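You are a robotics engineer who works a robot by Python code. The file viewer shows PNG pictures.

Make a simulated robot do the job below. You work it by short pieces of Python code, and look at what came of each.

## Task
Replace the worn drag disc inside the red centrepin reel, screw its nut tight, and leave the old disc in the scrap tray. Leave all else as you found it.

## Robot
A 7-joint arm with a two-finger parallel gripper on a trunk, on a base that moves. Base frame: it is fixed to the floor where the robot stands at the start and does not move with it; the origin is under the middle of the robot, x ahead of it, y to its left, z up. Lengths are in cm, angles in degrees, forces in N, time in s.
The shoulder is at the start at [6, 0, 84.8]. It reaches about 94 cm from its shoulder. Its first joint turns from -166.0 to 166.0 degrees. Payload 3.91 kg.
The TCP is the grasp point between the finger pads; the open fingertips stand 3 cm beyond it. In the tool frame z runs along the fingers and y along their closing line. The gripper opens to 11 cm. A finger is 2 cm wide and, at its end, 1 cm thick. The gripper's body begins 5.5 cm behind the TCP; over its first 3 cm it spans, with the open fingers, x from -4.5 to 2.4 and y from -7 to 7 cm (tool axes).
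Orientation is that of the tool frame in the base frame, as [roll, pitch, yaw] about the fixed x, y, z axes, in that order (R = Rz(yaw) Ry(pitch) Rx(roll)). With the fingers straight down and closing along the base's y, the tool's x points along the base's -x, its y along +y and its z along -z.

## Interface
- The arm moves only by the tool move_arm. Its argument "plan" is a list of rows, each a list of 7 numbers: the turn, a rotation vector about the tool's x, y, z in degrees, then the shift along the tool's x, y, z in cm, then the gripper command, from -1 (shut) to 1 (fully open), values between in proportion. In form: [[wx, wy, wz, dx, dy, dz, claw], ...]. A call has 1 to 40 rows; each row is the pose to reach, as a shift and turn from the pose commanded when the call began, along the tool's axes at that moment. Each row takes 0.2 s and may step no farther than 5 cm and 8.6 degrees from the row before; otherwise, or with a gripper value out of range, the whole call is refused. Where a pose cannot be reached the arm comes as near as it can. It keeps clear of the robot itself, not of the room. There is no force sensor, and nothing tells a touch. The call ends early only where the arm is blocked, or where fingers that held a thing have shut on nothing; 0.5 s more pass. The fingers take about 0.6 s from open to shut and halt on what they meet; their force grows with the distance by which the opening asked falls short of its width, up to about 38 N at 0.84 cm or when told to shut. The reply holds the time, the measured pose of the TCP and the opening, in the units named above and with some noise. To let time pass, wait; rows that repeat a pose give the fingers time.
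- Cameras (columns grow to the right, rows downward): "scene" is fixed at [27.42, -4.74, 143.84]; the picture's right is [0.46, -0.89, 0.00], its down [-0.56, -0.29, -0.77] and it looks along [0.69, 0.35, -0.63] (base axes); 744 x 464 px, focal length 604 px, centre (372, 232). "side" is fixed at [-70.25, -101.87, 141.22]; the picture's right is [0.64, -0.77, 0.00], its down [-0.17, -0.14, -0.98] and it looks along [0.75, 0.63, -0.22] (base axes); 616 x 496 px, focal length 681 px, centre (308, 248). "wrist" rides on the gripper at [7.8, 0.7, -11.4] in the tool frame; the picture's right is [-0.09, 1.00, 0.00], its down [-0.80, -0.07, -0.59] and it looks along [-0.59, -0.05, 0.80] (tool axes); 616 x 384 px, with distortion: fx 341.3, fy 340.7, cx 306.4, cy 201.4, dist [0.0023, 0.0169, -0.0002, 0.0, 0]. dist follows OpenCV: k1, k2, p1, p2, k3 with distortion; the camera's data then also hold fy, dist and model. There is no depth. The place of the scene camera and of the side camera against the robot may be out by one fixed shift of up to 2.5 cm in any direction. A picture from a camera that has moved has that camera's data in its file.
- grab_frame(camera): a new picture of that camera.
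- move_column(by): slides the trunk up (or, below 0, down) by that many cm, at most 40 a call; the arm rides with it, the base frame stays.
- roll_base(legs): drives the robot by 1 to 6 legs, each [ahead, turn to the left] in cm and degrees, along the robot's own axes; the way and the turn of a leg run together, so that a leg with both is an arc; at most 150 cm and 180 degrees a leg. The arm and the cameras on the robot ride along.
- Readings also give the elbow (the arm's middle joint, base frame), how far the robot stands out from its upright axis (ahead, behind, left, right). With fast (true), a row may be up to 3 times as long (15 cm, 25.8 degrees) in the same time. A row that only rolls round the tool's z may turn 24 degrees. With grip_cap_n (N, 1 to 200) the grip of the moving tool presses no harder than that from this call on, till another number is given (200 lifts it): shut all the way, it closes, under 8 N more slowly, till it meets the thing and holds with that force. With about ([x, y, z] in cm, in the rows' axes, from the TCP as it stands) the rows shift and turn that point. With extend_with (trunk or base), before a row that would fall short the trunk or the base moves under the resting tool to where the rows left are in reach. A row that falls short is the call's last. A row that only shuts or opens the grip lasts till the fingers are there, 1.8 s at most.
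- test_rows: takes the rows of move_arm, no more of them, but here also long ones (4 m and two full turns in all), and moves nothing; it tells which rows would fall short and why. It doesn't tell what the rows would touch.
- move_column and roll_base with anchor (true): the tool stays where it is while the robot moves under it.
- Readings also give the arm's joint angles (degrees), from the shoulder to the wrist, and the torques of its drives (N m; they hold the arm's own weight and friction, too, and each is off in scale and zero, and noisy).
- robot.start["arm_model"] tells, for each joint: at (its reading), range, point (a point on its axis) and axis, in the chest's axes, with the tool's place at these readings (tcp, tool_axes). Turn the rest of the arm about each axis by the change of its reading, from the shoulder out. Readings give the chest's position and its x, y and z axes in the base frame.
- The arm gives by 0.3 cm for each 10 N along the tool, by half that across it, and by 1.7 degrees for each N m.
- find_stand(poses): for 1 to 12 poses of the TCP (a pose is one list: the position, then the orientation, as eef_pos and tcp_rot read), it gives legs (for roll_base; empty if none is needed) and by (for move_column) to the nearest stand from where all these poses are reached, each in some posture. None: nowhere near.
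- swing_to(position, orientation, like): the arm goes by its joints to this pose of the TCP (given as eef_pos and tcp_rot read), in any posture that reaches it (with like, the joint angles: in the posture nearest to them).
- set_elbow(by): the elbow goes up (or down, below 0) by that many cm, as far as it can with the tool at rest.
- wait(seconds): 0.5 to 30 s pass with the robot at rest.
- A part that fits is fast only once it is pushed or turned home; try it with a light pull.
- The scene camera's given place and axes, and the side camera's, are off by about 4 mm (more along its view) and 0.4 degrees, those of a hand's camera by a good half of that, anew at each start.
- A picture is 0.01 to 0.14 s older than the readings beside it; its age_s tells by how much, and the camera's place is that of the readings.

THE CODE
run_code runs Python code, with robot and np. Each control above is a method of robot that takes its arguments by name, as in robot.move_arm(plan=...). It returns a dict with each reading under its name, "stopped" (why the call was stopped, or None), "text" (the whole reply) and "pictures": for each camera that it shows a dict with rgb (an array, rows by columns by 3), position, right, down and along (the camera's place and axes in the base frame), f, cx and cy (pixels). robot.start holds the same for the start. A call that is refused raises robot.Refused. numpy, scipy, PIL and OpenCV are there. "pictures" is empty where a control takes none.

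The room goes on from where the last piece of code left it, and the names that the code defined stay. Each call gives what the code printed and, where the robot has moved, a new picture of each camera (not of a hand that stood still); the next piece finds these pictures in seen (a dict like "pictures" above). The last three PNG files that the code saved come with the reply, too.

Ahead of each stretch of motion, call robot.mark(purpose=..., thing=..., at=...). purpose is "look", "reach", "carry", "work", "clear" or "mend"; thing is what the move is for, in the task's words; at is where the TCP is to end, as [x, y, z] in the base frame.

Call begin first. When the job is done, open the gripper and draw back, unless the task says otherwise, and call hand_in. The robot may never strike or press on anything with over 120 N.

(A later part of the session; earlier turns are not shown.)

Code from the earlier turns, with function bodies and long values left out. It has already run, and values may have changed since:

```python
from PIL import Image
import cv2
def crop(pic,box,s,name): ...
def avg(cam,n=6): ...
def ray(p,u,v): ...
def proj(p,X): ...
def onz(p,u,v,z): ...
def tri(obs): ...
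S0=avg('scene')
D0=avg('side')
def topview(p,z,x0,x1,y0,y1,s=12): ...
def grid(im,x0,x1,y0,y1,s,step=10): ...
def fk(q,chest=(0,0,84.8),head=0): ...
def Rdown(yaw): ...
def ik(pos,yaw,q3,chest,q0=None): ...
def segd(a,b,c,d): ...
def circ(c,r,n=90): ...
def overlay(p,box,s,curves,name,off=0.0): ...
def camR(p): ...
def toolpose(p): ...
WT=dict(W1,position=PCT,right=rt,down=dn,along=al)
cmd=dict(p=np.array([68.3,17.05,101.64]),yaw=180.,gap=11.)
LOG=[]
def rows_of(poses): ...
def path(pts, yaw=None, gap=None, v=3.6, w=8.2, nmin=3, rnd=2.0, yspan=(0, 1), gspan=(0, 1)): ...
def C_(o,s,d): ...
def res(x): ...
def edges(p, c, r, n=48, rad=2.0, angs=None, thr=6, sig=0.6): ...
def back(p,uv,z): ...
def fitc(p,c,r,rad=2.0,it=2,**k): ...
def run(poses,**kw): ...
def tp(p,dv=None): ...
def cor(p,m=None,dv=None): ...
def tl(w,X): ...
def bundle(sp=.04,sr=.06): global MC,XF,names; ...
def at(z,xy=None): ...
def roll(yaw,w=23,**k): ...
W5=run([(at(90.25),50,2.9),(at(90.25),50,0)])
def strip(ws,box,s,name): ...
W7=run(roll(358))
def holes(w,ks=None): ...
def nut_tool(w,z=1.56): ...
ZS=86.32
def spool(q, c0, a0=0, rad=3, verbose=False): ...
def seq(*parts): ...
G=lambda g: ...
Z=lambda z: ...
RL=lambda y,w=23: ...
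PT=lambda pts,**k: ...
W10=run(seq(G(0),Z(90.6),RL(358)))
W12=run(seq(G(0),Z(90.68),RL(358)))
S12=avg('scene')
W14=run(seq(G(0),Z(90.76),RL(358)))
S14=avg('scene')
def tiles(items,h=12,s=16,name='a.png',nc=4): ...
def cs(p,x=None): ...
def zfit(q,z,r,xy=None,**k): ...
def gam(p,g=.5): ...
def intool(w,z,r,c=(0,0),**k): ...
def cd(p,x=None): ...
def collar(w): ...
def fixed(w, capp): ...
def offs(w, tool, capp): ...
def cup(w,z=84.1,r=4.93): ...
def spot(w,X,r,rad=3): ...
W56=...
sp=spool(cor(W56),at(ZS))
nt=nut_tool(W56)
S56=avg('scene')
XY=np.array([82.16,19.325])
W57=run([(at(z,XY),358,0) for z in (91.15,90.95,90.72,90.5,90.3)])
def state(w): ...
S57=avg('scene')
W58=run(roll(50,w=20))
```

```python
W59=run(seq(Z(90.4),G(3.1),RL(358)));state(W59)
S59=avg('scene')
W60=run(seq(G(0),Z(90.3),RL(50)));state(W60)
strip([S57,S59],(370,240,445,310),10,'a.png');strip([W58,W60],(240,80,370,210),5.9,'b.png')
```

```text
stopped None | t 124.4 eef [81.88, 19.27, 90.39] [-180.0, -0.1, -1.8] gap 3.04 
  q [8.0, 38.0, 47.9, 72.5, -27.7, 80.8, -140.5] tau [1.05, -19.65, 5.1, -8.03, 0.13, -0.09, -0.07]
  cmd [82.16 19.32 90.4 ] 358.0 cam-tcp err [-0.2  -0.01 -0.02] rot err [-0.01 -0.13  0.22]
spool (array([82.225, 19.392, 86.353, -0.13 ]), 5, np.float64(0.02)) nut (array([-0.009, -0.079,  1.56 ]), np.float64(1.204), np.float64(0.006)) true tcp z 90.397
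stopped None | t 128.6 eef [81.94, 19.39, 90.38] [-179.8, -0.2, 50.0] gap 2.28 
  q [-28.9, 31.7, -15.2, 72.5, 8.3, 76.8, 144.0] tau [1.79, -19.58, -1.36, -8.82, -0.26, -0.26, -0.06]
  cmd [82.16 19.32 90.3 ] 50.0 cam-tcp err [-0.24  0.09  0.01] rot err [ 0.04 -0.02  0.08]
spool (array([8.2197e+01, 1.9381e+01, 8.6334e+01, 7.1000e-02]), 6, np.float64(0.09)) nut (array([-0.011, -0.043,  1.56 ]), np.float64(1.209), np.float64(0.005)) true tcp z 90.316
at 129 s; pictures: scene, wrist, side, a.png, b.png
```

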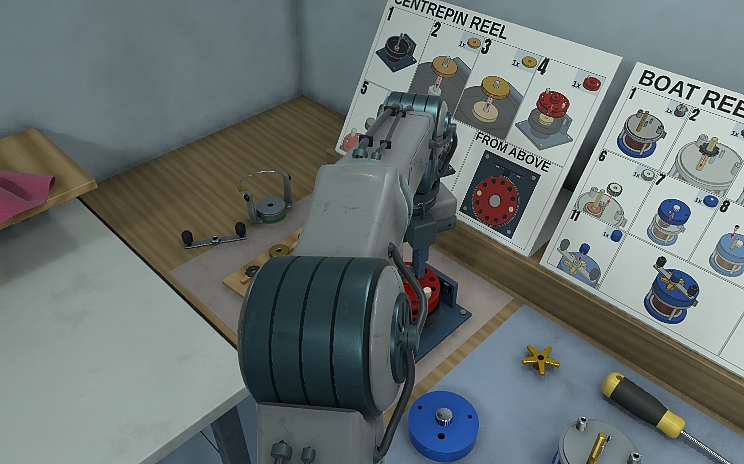

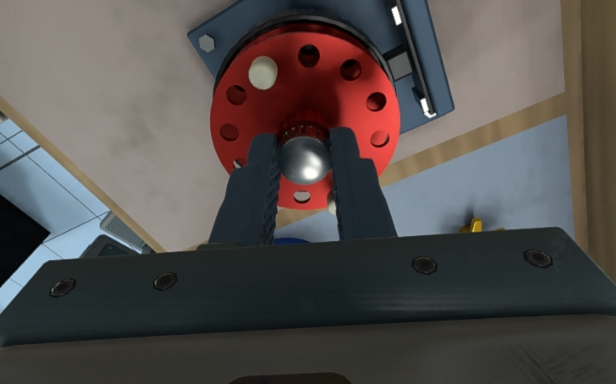

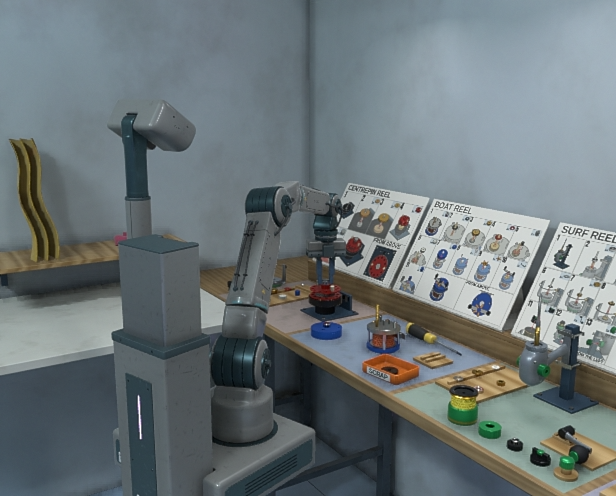

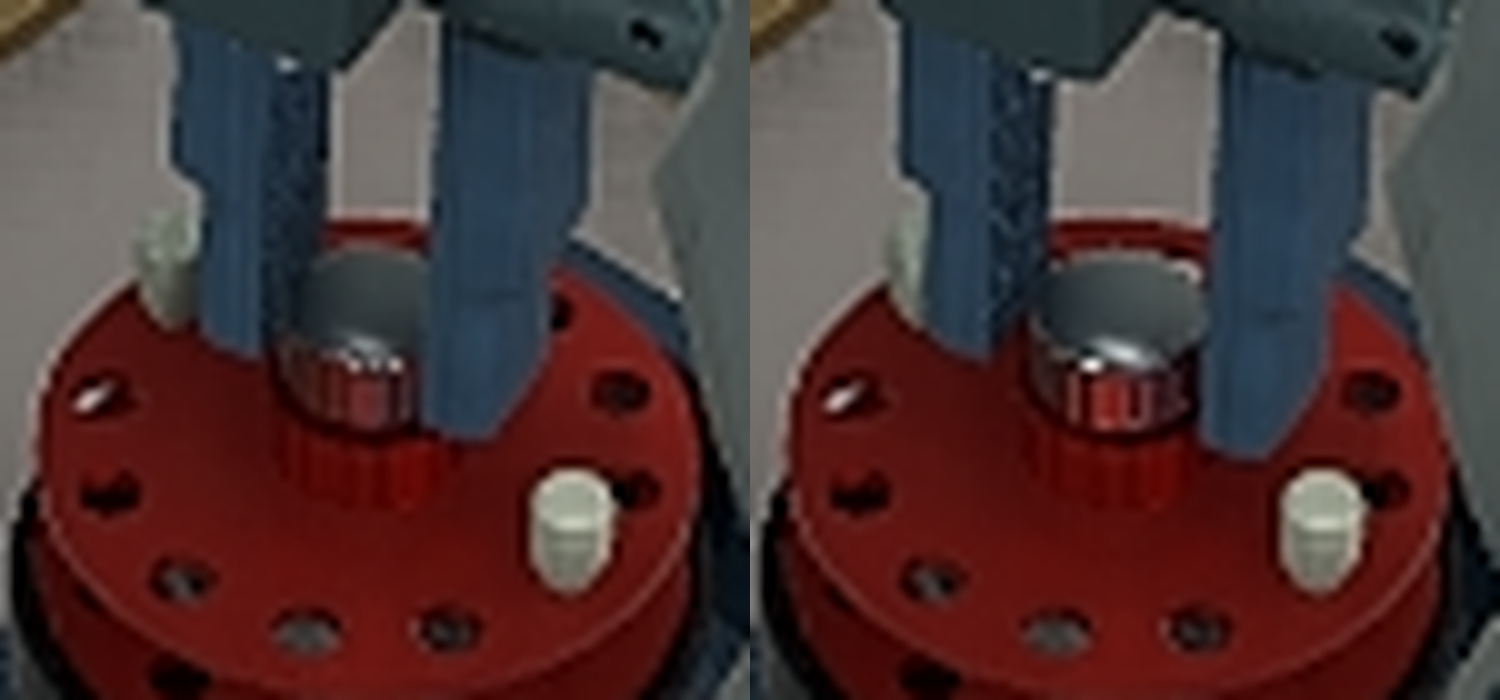

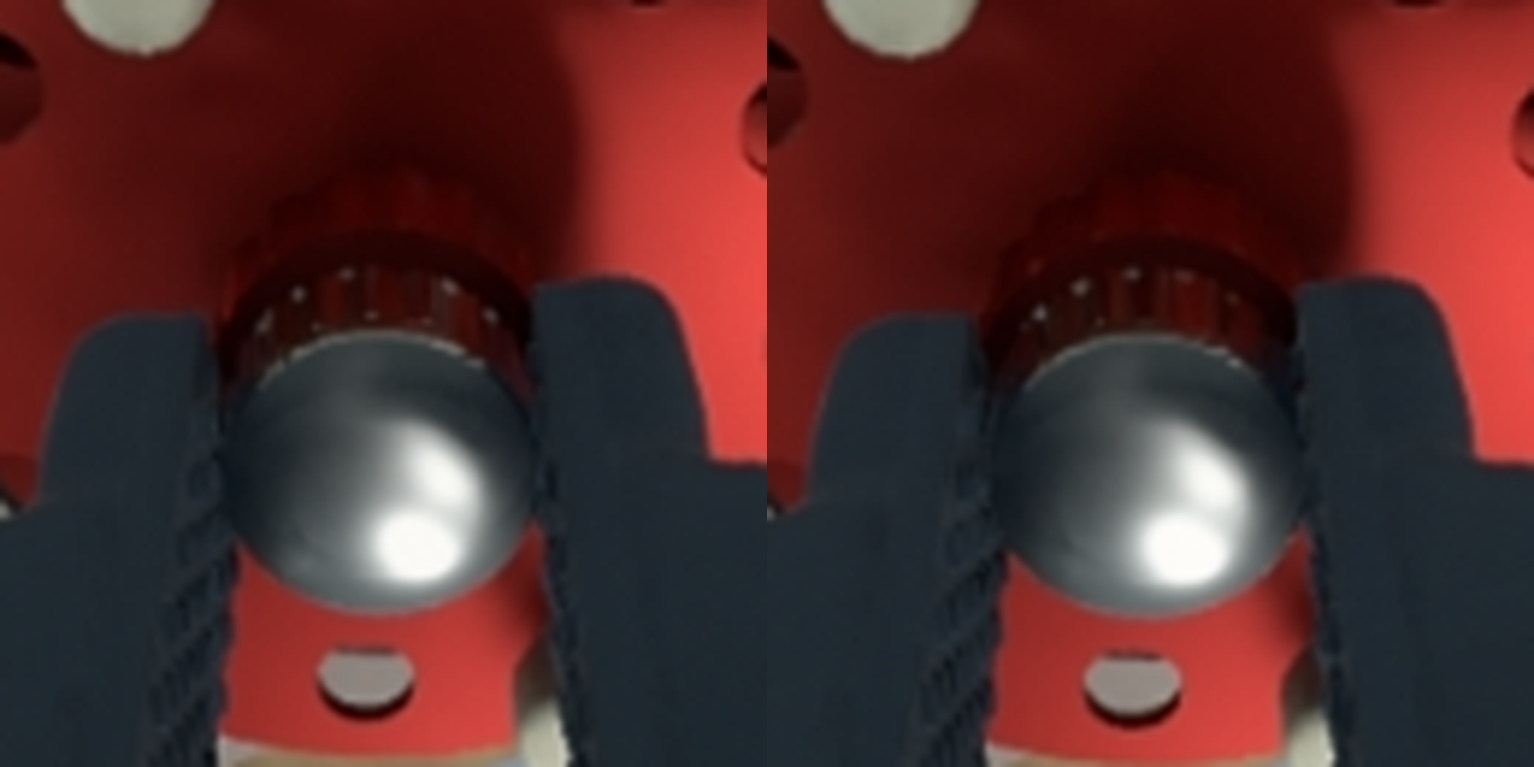

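```python
W61=run(seq(G(3.1),RL(358)));state(W61)
S61=avg('scene')
W62=run(seq(G(0),Z(90.23),RL(50)));state(W62)
strip([S59,S61],(370,240,445,310),10,'a.png');strip([W5,W62],(240,80,370,210),5.9,'b.png')
```

```text
stopped None | t 132.7 eef [82.02, 19.26, 90.25] [179.9, 0.1, -1.7] gap 3.04 
  q [8.5, 38.6, 48.9, 72.6, -28.4, 80.9, -140.1] tau [0.39, -18.93, 5.01, -8.24, 0.17, 0.11, -0.05]
  cmd [82.16 19.32 90.3 ] 358.0 cam-tcp err [-0.13  0.03  0.04] rot err [-0.06  0.01  0.21]
spool (array([82.196, 19.468, 86.412, -0.087]), 5, np.float64(0.06)) nut (array([-0.039, -0.03 ,  1.56 ]), np.float64(1.122), np.float64(0.02)) true tcp z 90.238
stopped None | t 137.0 eef [81.95, 19.37, 90.19] [-180.0, 0.0, 50.0] gap 2.24 
  q [-28.2, 31.6, -13.8, 72.7, 7.4, 76.5, 144.7] tau [0.87, -21.17, -0.62, -8.57, -0.04, 0.42, -0.07]
  cmd [82.16 19.32 90.23] 50.0 cam-tcp err [-0.11  0.08  0.09] rot err [-0.01 -0.03 -0.05]
spool (array([82.173, 19.354, 86.391,  0.185]), 6, np.float64(0.06)) nut (array([-0.065, -0.035,  1.56 ]), np.float64(1.213), np.float64(0.004)) true tcp z 90.189
at 137 s; pictures: scene, wrist, side, a.png, b.png
```

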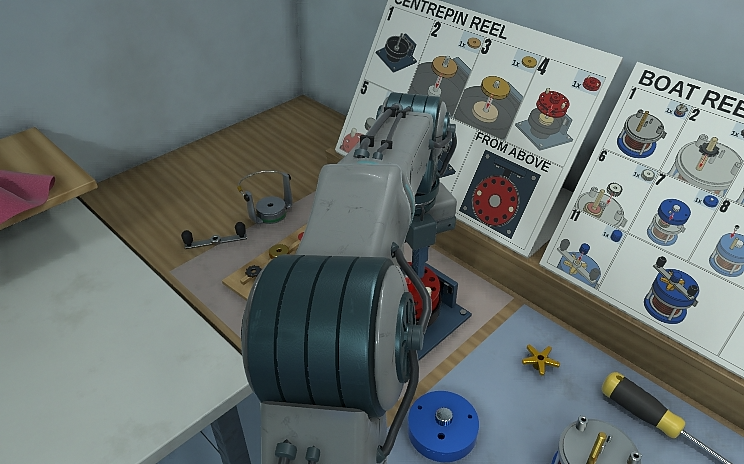

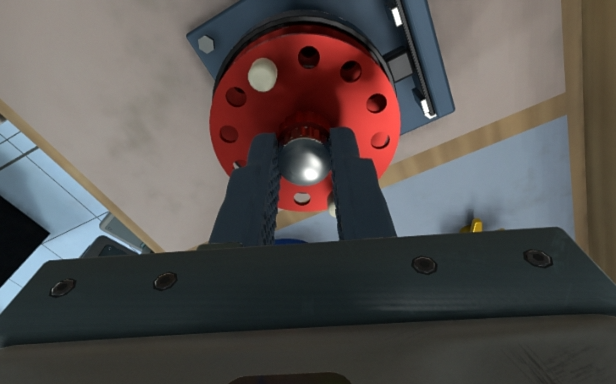

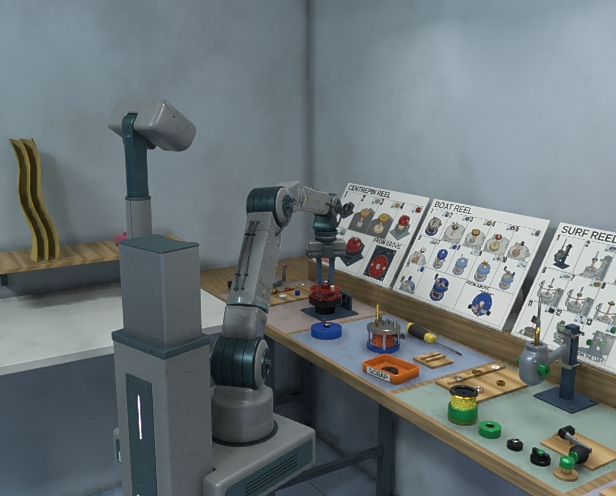

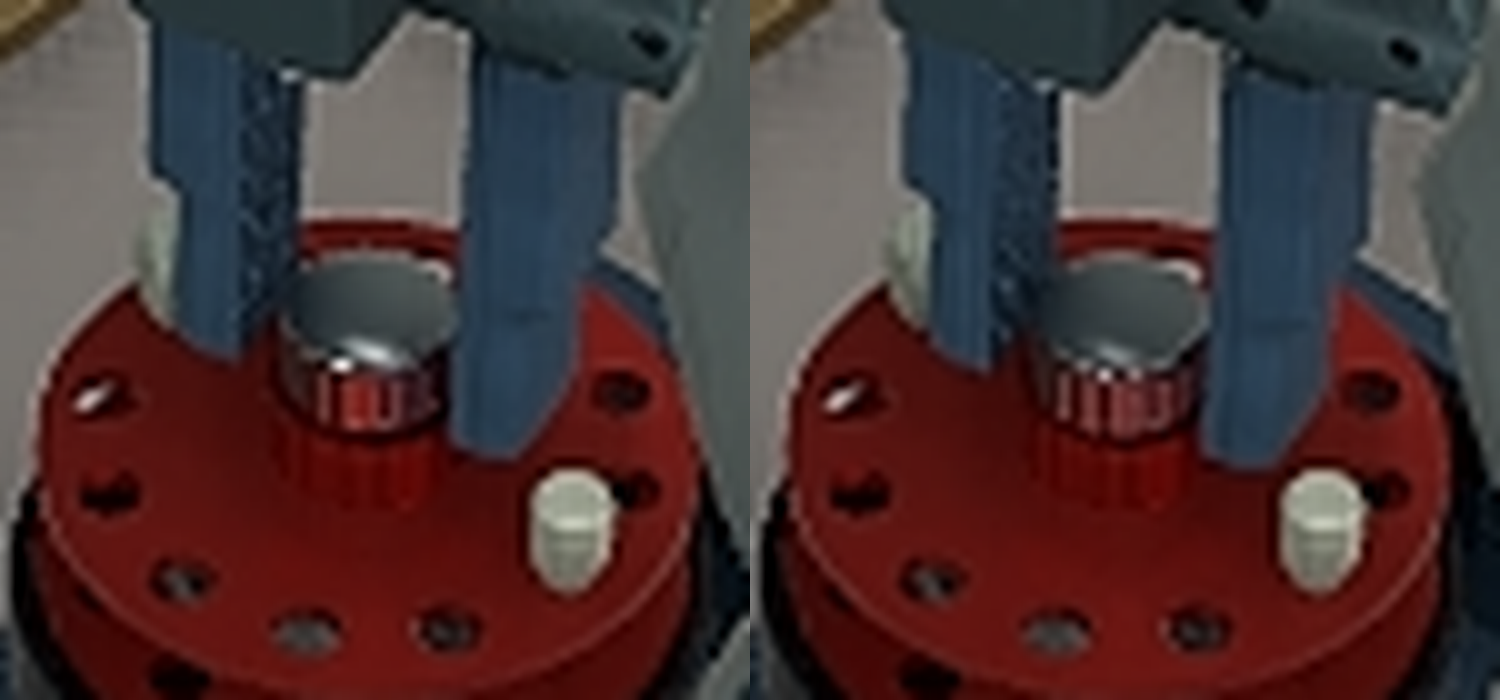

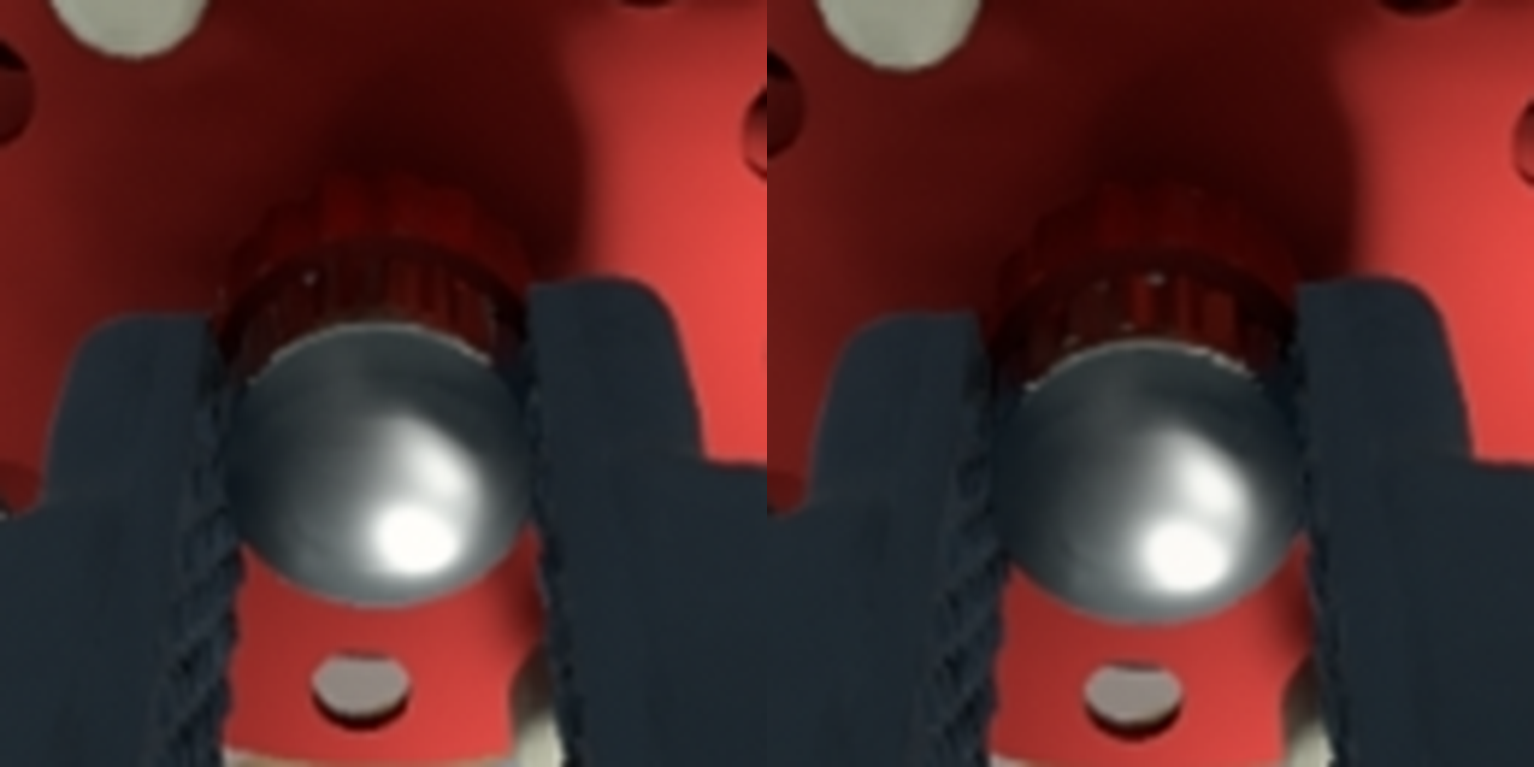

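```python
W63=run(seq(G(3.1),Z(90.29),RL(358)));state(W63)
S63=avg('scene')
W64=run(seq(G(0),Z(90.25),RL(222,w=18)));state(W64)
TW=[W64]
while LOG[-1][1]['joint torques'][6]<0.1 and abs(LOG[-1][1]['joint torques'][6]+.09)<.18 and cmd['yaw']>75:
    TW.append(run(roll(cmd['yaw']-26,w=10)));state(TW[-1])
strip([S0,S63],(370,240,445,310),10,'a.png');strip([gam(w,.7) for w in TW[-2:]],(255,100,355,200),7.5,'b.png')
```

```text
stopped None | t 141.3 eef [81.9, 19.35, 90.35] [179.9, 0.2, -1.8] gap 3.13 
  q [8.1, 38.3, 48.3, 72.5, -27.9, 81.0, -140.2] tau [1.37, -18.38, 4.98, -8.01, 0.13, -0.09, -0.1]
  cmd [82.16 19.32 90.29] 358.0 cam-tcp err [-0.28  0.04  0.02] rot err [-0.18  0.21  0.27]
spool (array([ 8.2305e+01,  1.9324e+01,  8.6313e+01, -4.0000e-02]), 5, np.float64(0.03)) nut (array([ 0.125, -0.008,  1.56 ]), np.float64(1.187), np.float64(0.007)) true tcp z 90.327
stopped None | t 144.2 eef [81.94, 19.35, 90.32] [180.0, 0.1, -138.2] gap 2.24 
  q [-8.1, 32.0, 18.6, 72.8, -10.0, 76.7, -15.5] tau [0.69, -18.03, 2.28, -7.62, 0.17, 0.13, -0.03]
  cmd [82.16 19.32 90.25] 222.0 cam-tcp err [-0.22  0.03  0.04] rot err [ 0.22 -0.06 -0.15]
spool (array([82.179, 19.273, 86.345,  0.257]), 5, np.float64(0.06)) nut (array([ 0.03 , -0.033,  1.56 ]), np.float64(1.192), np.float64(0.009)) true tcp z 90.255
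stopped None | t 145.5 eef [81.94, 19.36, 90.31] [179.9, 0.2, -163.7] gap 2.24 
  q [-11.3, 31.5, 13.3, 72.8, -7.1, 76.4, 8.0] tau [0.4, -19.22, 1.72, -8.97, 0.09, 0.08, 0.08]
  cmd [82.16 19.32 90.25] 196.0 cam-tcp err [-0.15  0.08  0.08] rot err [ 0.16 -0.09  0.34]
spool (array([82.156, 19.289, 86.337, -0.312]), 4, np.float64(0.04)) nut (array([ 0.038, -0.024,  1.56 ]), np.float64(1.195), np.float64(0.006)) true tcp z 90.263
stopped None | t 146.6 eef [81.95, 19.36, 90.3] [180.0, 0.0, 170.7] gap 2.27 
  q [-14.6, 31.2, 8.0, 72.7, -4.3, 76.3, 31.8] tau [0.55, -19.85, 1.61, -8.43, 0.37, -0.07, 0.25]
  cmd [82.16 19.32 90.25] 170.0 cam-tcp err [-0.18  0.03  0.09] rot err [-0.1  -0.11  0.69]
spool (array([82.117, 19.319, 86.364, -0.724]), 4, np.float64(0.08)) nut (array([ 0.058, -0.016,  1.56 ]), np.float64(1.193), np.float64(0.006)) true tcp z 90.236
at 147 s; pictures: scene, wrist, side, a.png, b.png
```

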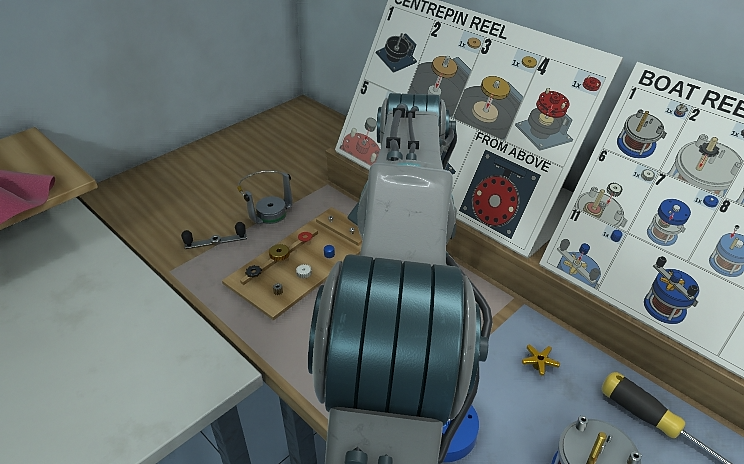

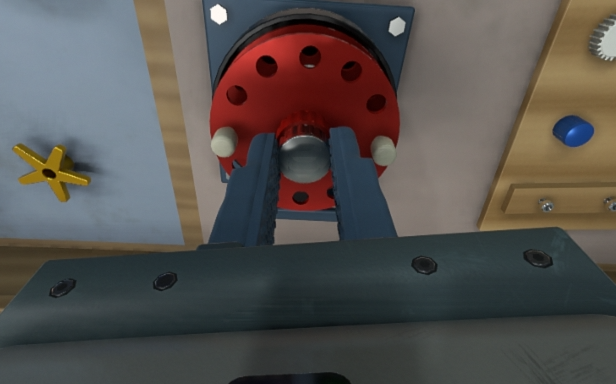

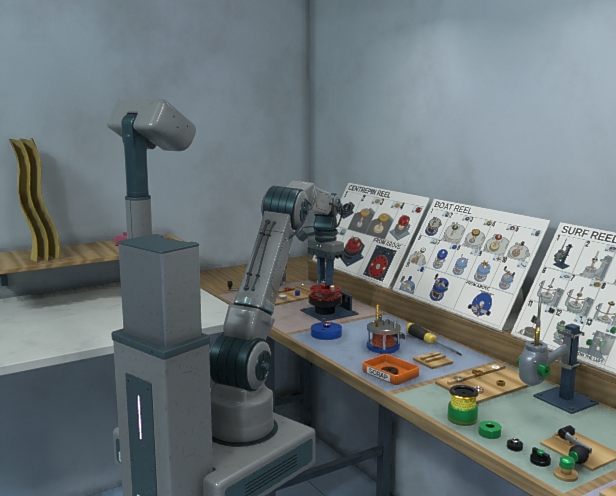

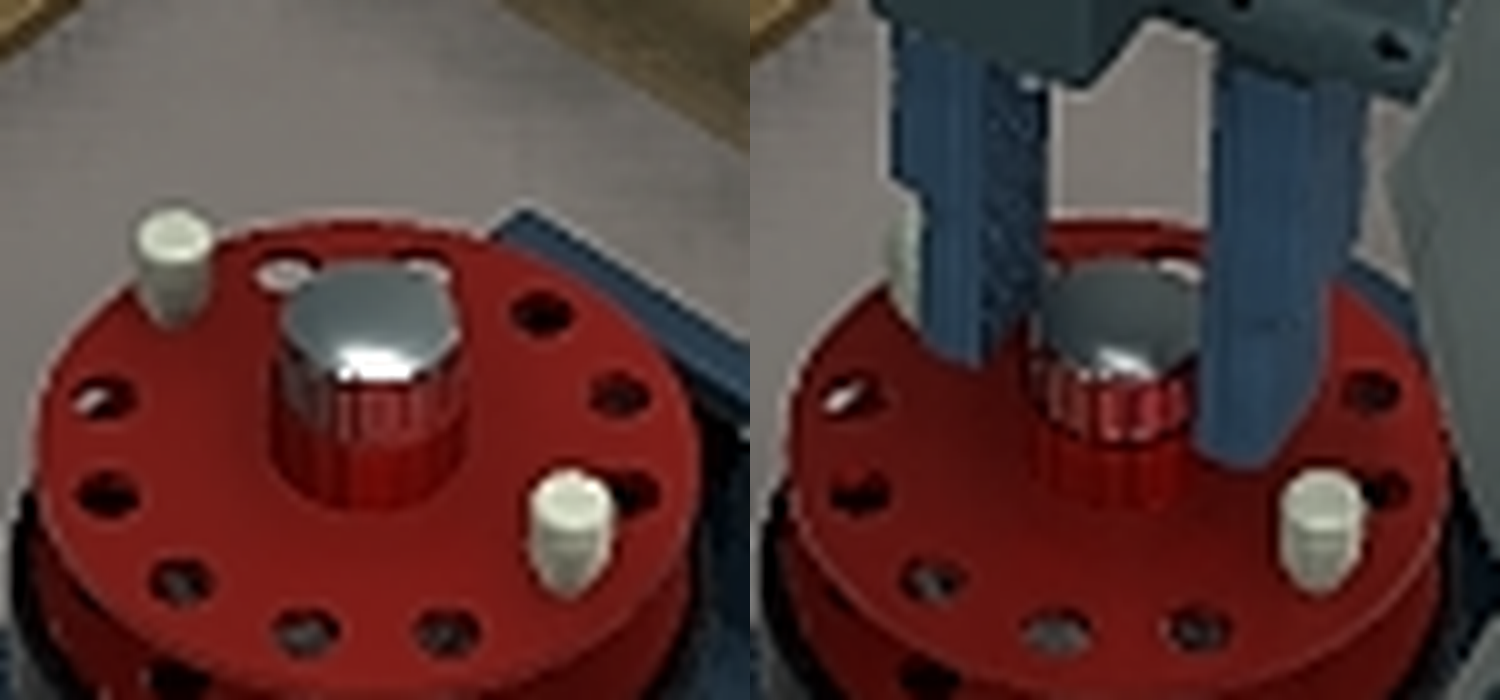

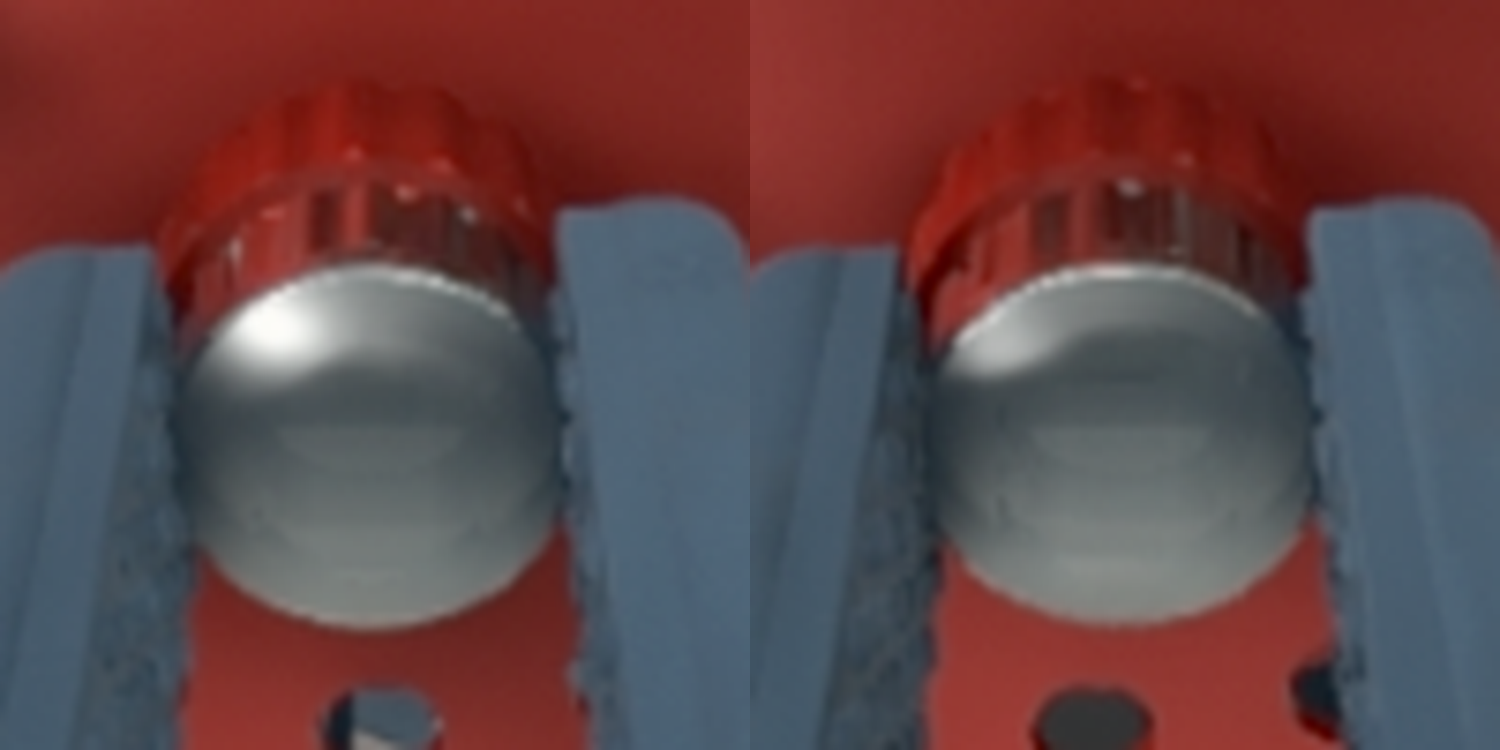

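```python
TW.append(run(roll(cmd['yaw']-22,w=7)));state(TW[-1])
def unwrap(w):
    a=np.radians(np.arange(-60,60,.1));z=np.linspace(2.6,1.6,90);A,Zz=np.meshgrid(a,z);c=nut_tool(w)[0]
    uv=proj(cor(WT),np.c_[c[0]+1.2*np.cos(A).ravel(),c[1]+1.2*np.sin(A).ravel(),Zz.ravel()])-.5
    return cv2.remap(gam(w,.6)['rgb'],uv[:,0].reshape(A.shape).astype('f4'),uv[:,1].reshape(A.shape).astype('f4'),cv2.INTER_CUBIC)
Image.fromarray(np.vstack([np.pad(unwrap(w),((0,8),(0,0),(0,0))) for w in TW])).save('a.png')
strip([gam(w,.7) for w in TW[-2:]],(255,100,355,200),7.5,'b.png')
```

```text
stopped None | t 148.1 eef [81.97, 19.35, 90.31] [180.0, 0.0, 148.5] gap 2.25 
  q [-16.1, 31.2, 5.6, 72.6, -3.0, 76.4, 53.1] tau [0.73, -19.12, 1.02, -9.09, 0.23, 0.02, 0.09]
  cmd [82.16 19.32 90.25] 148.0 cam-tcp err [-0.07  0.02 -0.06] rot err [-0.03  0.01  0.58]
spool (array([82.111, 19.35 , 86.336, -0.624]), 5, np.float64(0.08)) nut (array([ 0.079, -0.034,  1.56 ]), np.float64(1.199), np.float64(0.009)) true tcp z 90.264
at 148 s; pictures: scene, wrist, side, a.png, b.png
```

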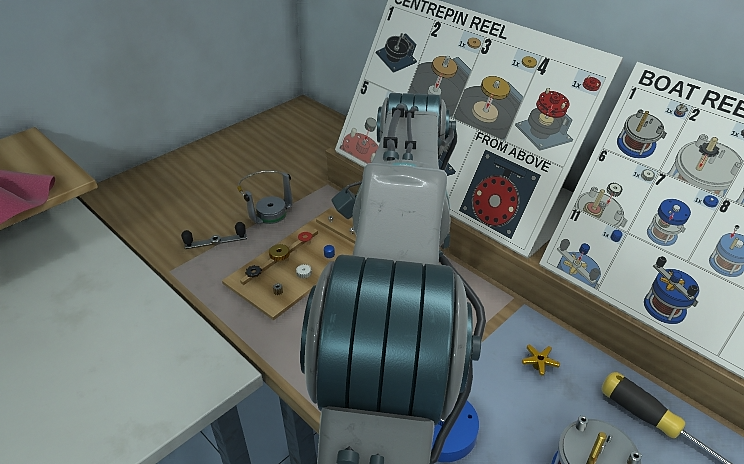

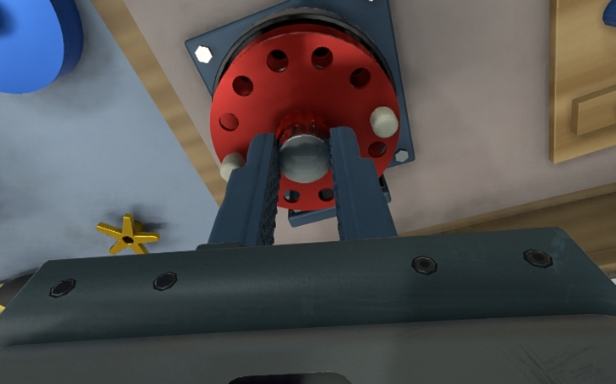

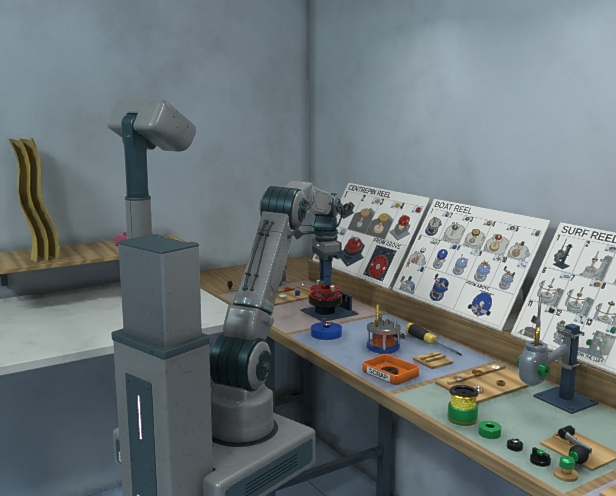

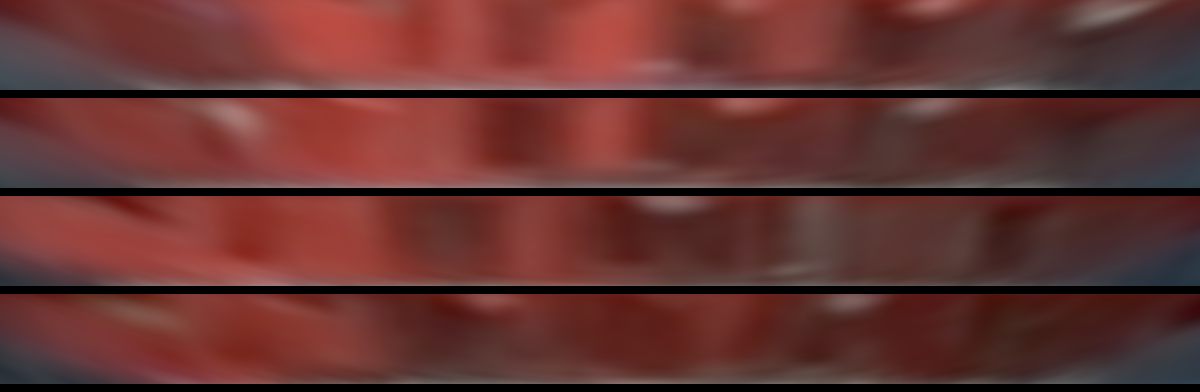

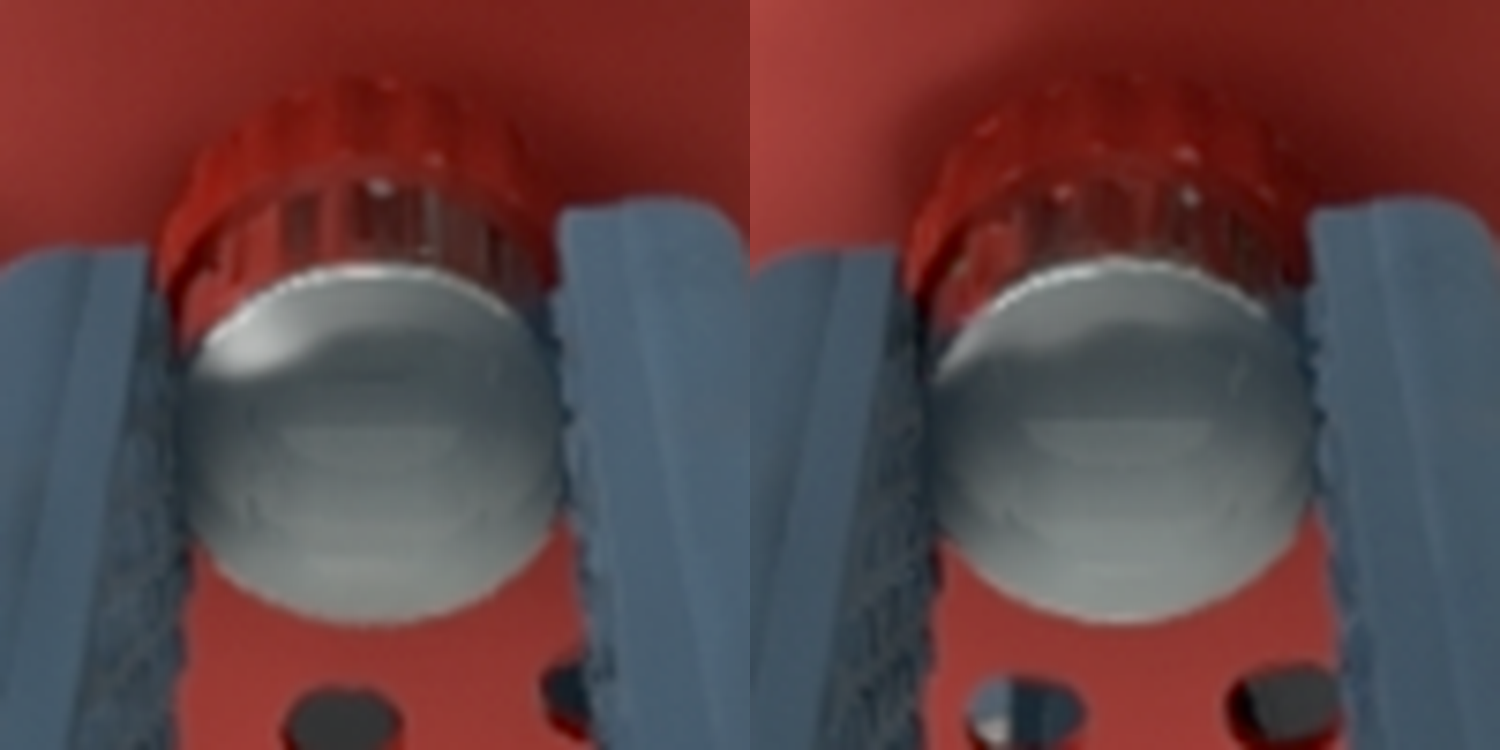

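```python
W65=run(seq(Z(90.55)));state(W65)
sp=spool(cor(W65),at(ZS))
assert sp[0][2]>86.55 and LOG[-1][1]['joint torques'][1]<-20.5
robot.mark(purpose='clear',thing='red centrepin reel',at=[64,0,102])
W66=run(seq(G(3.1),PT([at(95,cmd['p']),[75,12,101],[64,0,102]],yaw=165,gap=11,v=3.5,rnd=2.5,yspan=(.2,1),gspan=(.2,.8))))
S66=avg('scene',8);D66=avg('side',8)
strip([S0,S66],(365,245,450,335),9,'a.png');strip([D0,D66],(280,265,470,395),4,'b.png')
df=np.abs(S66['rgb'].astype(int)-S0['rgb']).max(2);Image.fromarray(np.clip(df*4,0,255).astype(np.uint8)).save('c.png')
print('nut height before, after',zfit(cs(S0),88.65,1.2,rad=1.5),zfit(cs(S66),88.65,1.2,rad=1.5))
```

```text
stopped None | t 148.5 eef [81.98, 19.35, 90.31] [-179.9, -0.1, 148.3] gap 2.25 
  q [-16.1, 31.2, 5.5, 72.5, -2.9, 76.5, 53.2] tau [0.77, -23.48, 1.39, -11.13, 0.13, -0.15, 0.0]
  cmd [82.16 19.32 90.55] 148.0 cam-tcp err [-0.01  0.08 -0.27] rot err [-0.01  0.02  0.25]
spool (array([82.112, 19.349, 86.64 , -0.495]), 6, np.float64(0.1)) nut (array([ 0.081, -0.034,  1.56 ]), np.float64(1.202), np.float64(0.007)) true tcp z 90.260
stopped None | t 151.8 eef [63.7, 0.0, 102.07] [179.9, 0.1, 165.0] gap 10.94 
  q [-0.7, -4.2, -0.6, 101.2, 0.1, 83.0, 15.1] tau [0.77, -7.5, 1.0, -8.97, 0.01, 0.09, -0.05]
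  cmd [ 64.   0. 102.] 165.0 cam-tcp err [-0.14  0.03 -0.  ] rot err [ 0.09 -0.07 -0.11]
nut height before, after (np.float64(88.697), np.float64(1.216), np.float64(0.019)) (np.float64(88.705), np.float64(1.185), np.float64(0.031))
at 152 s; pictures: scene, wrist, side, a.png, b.png, c.png
```

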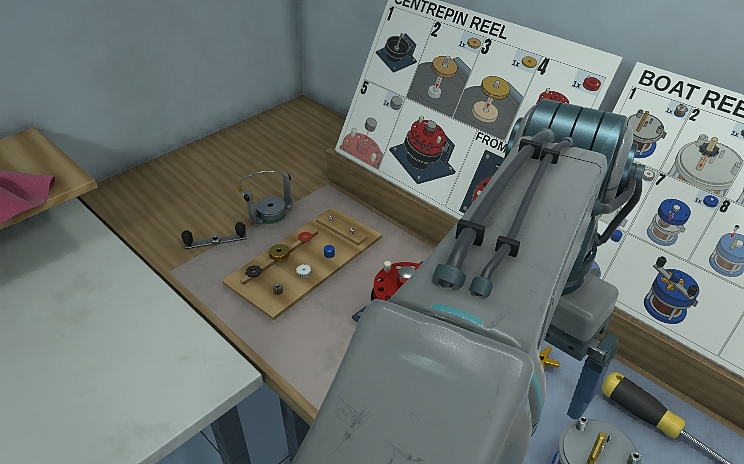

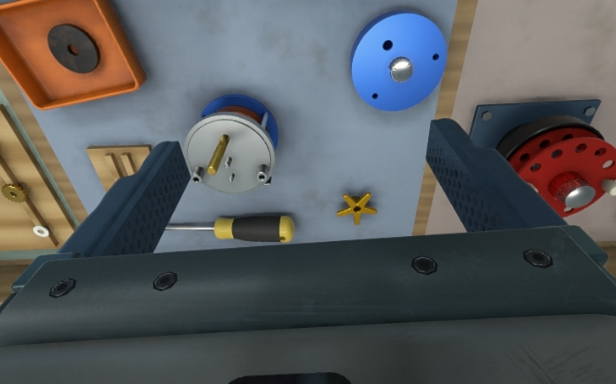

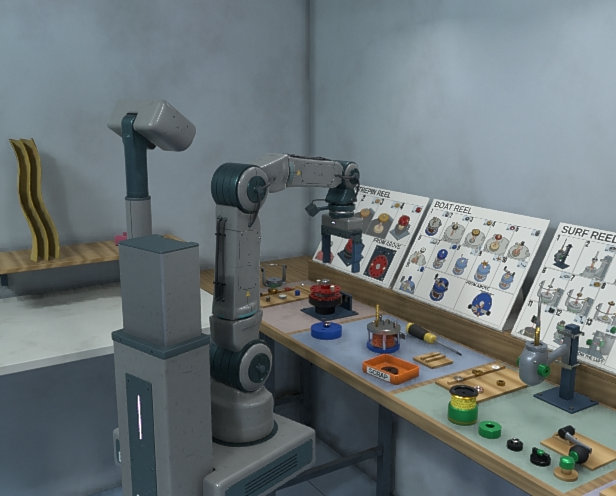

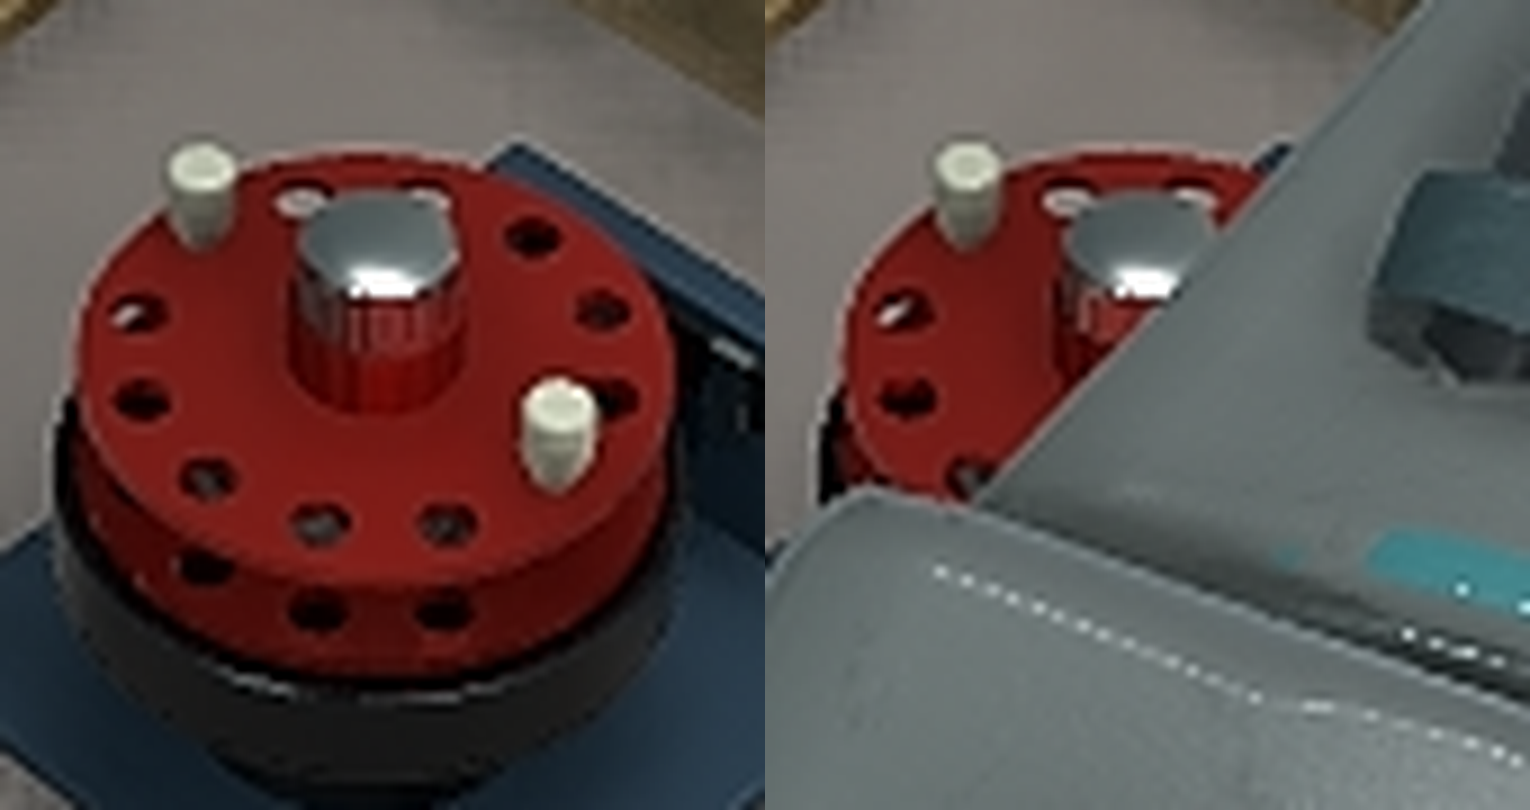

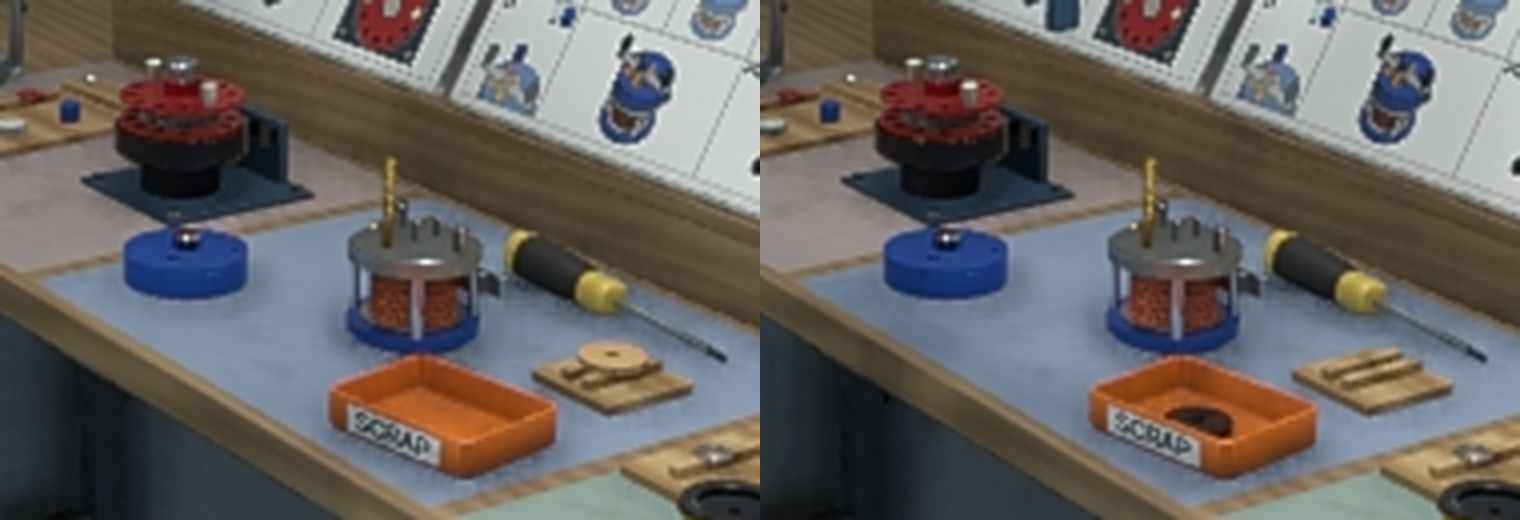

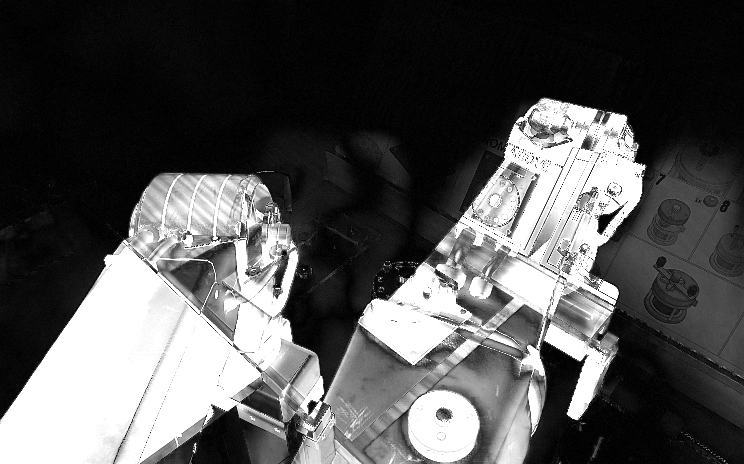

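Request:
hand_in()

```text
Handed in.
```

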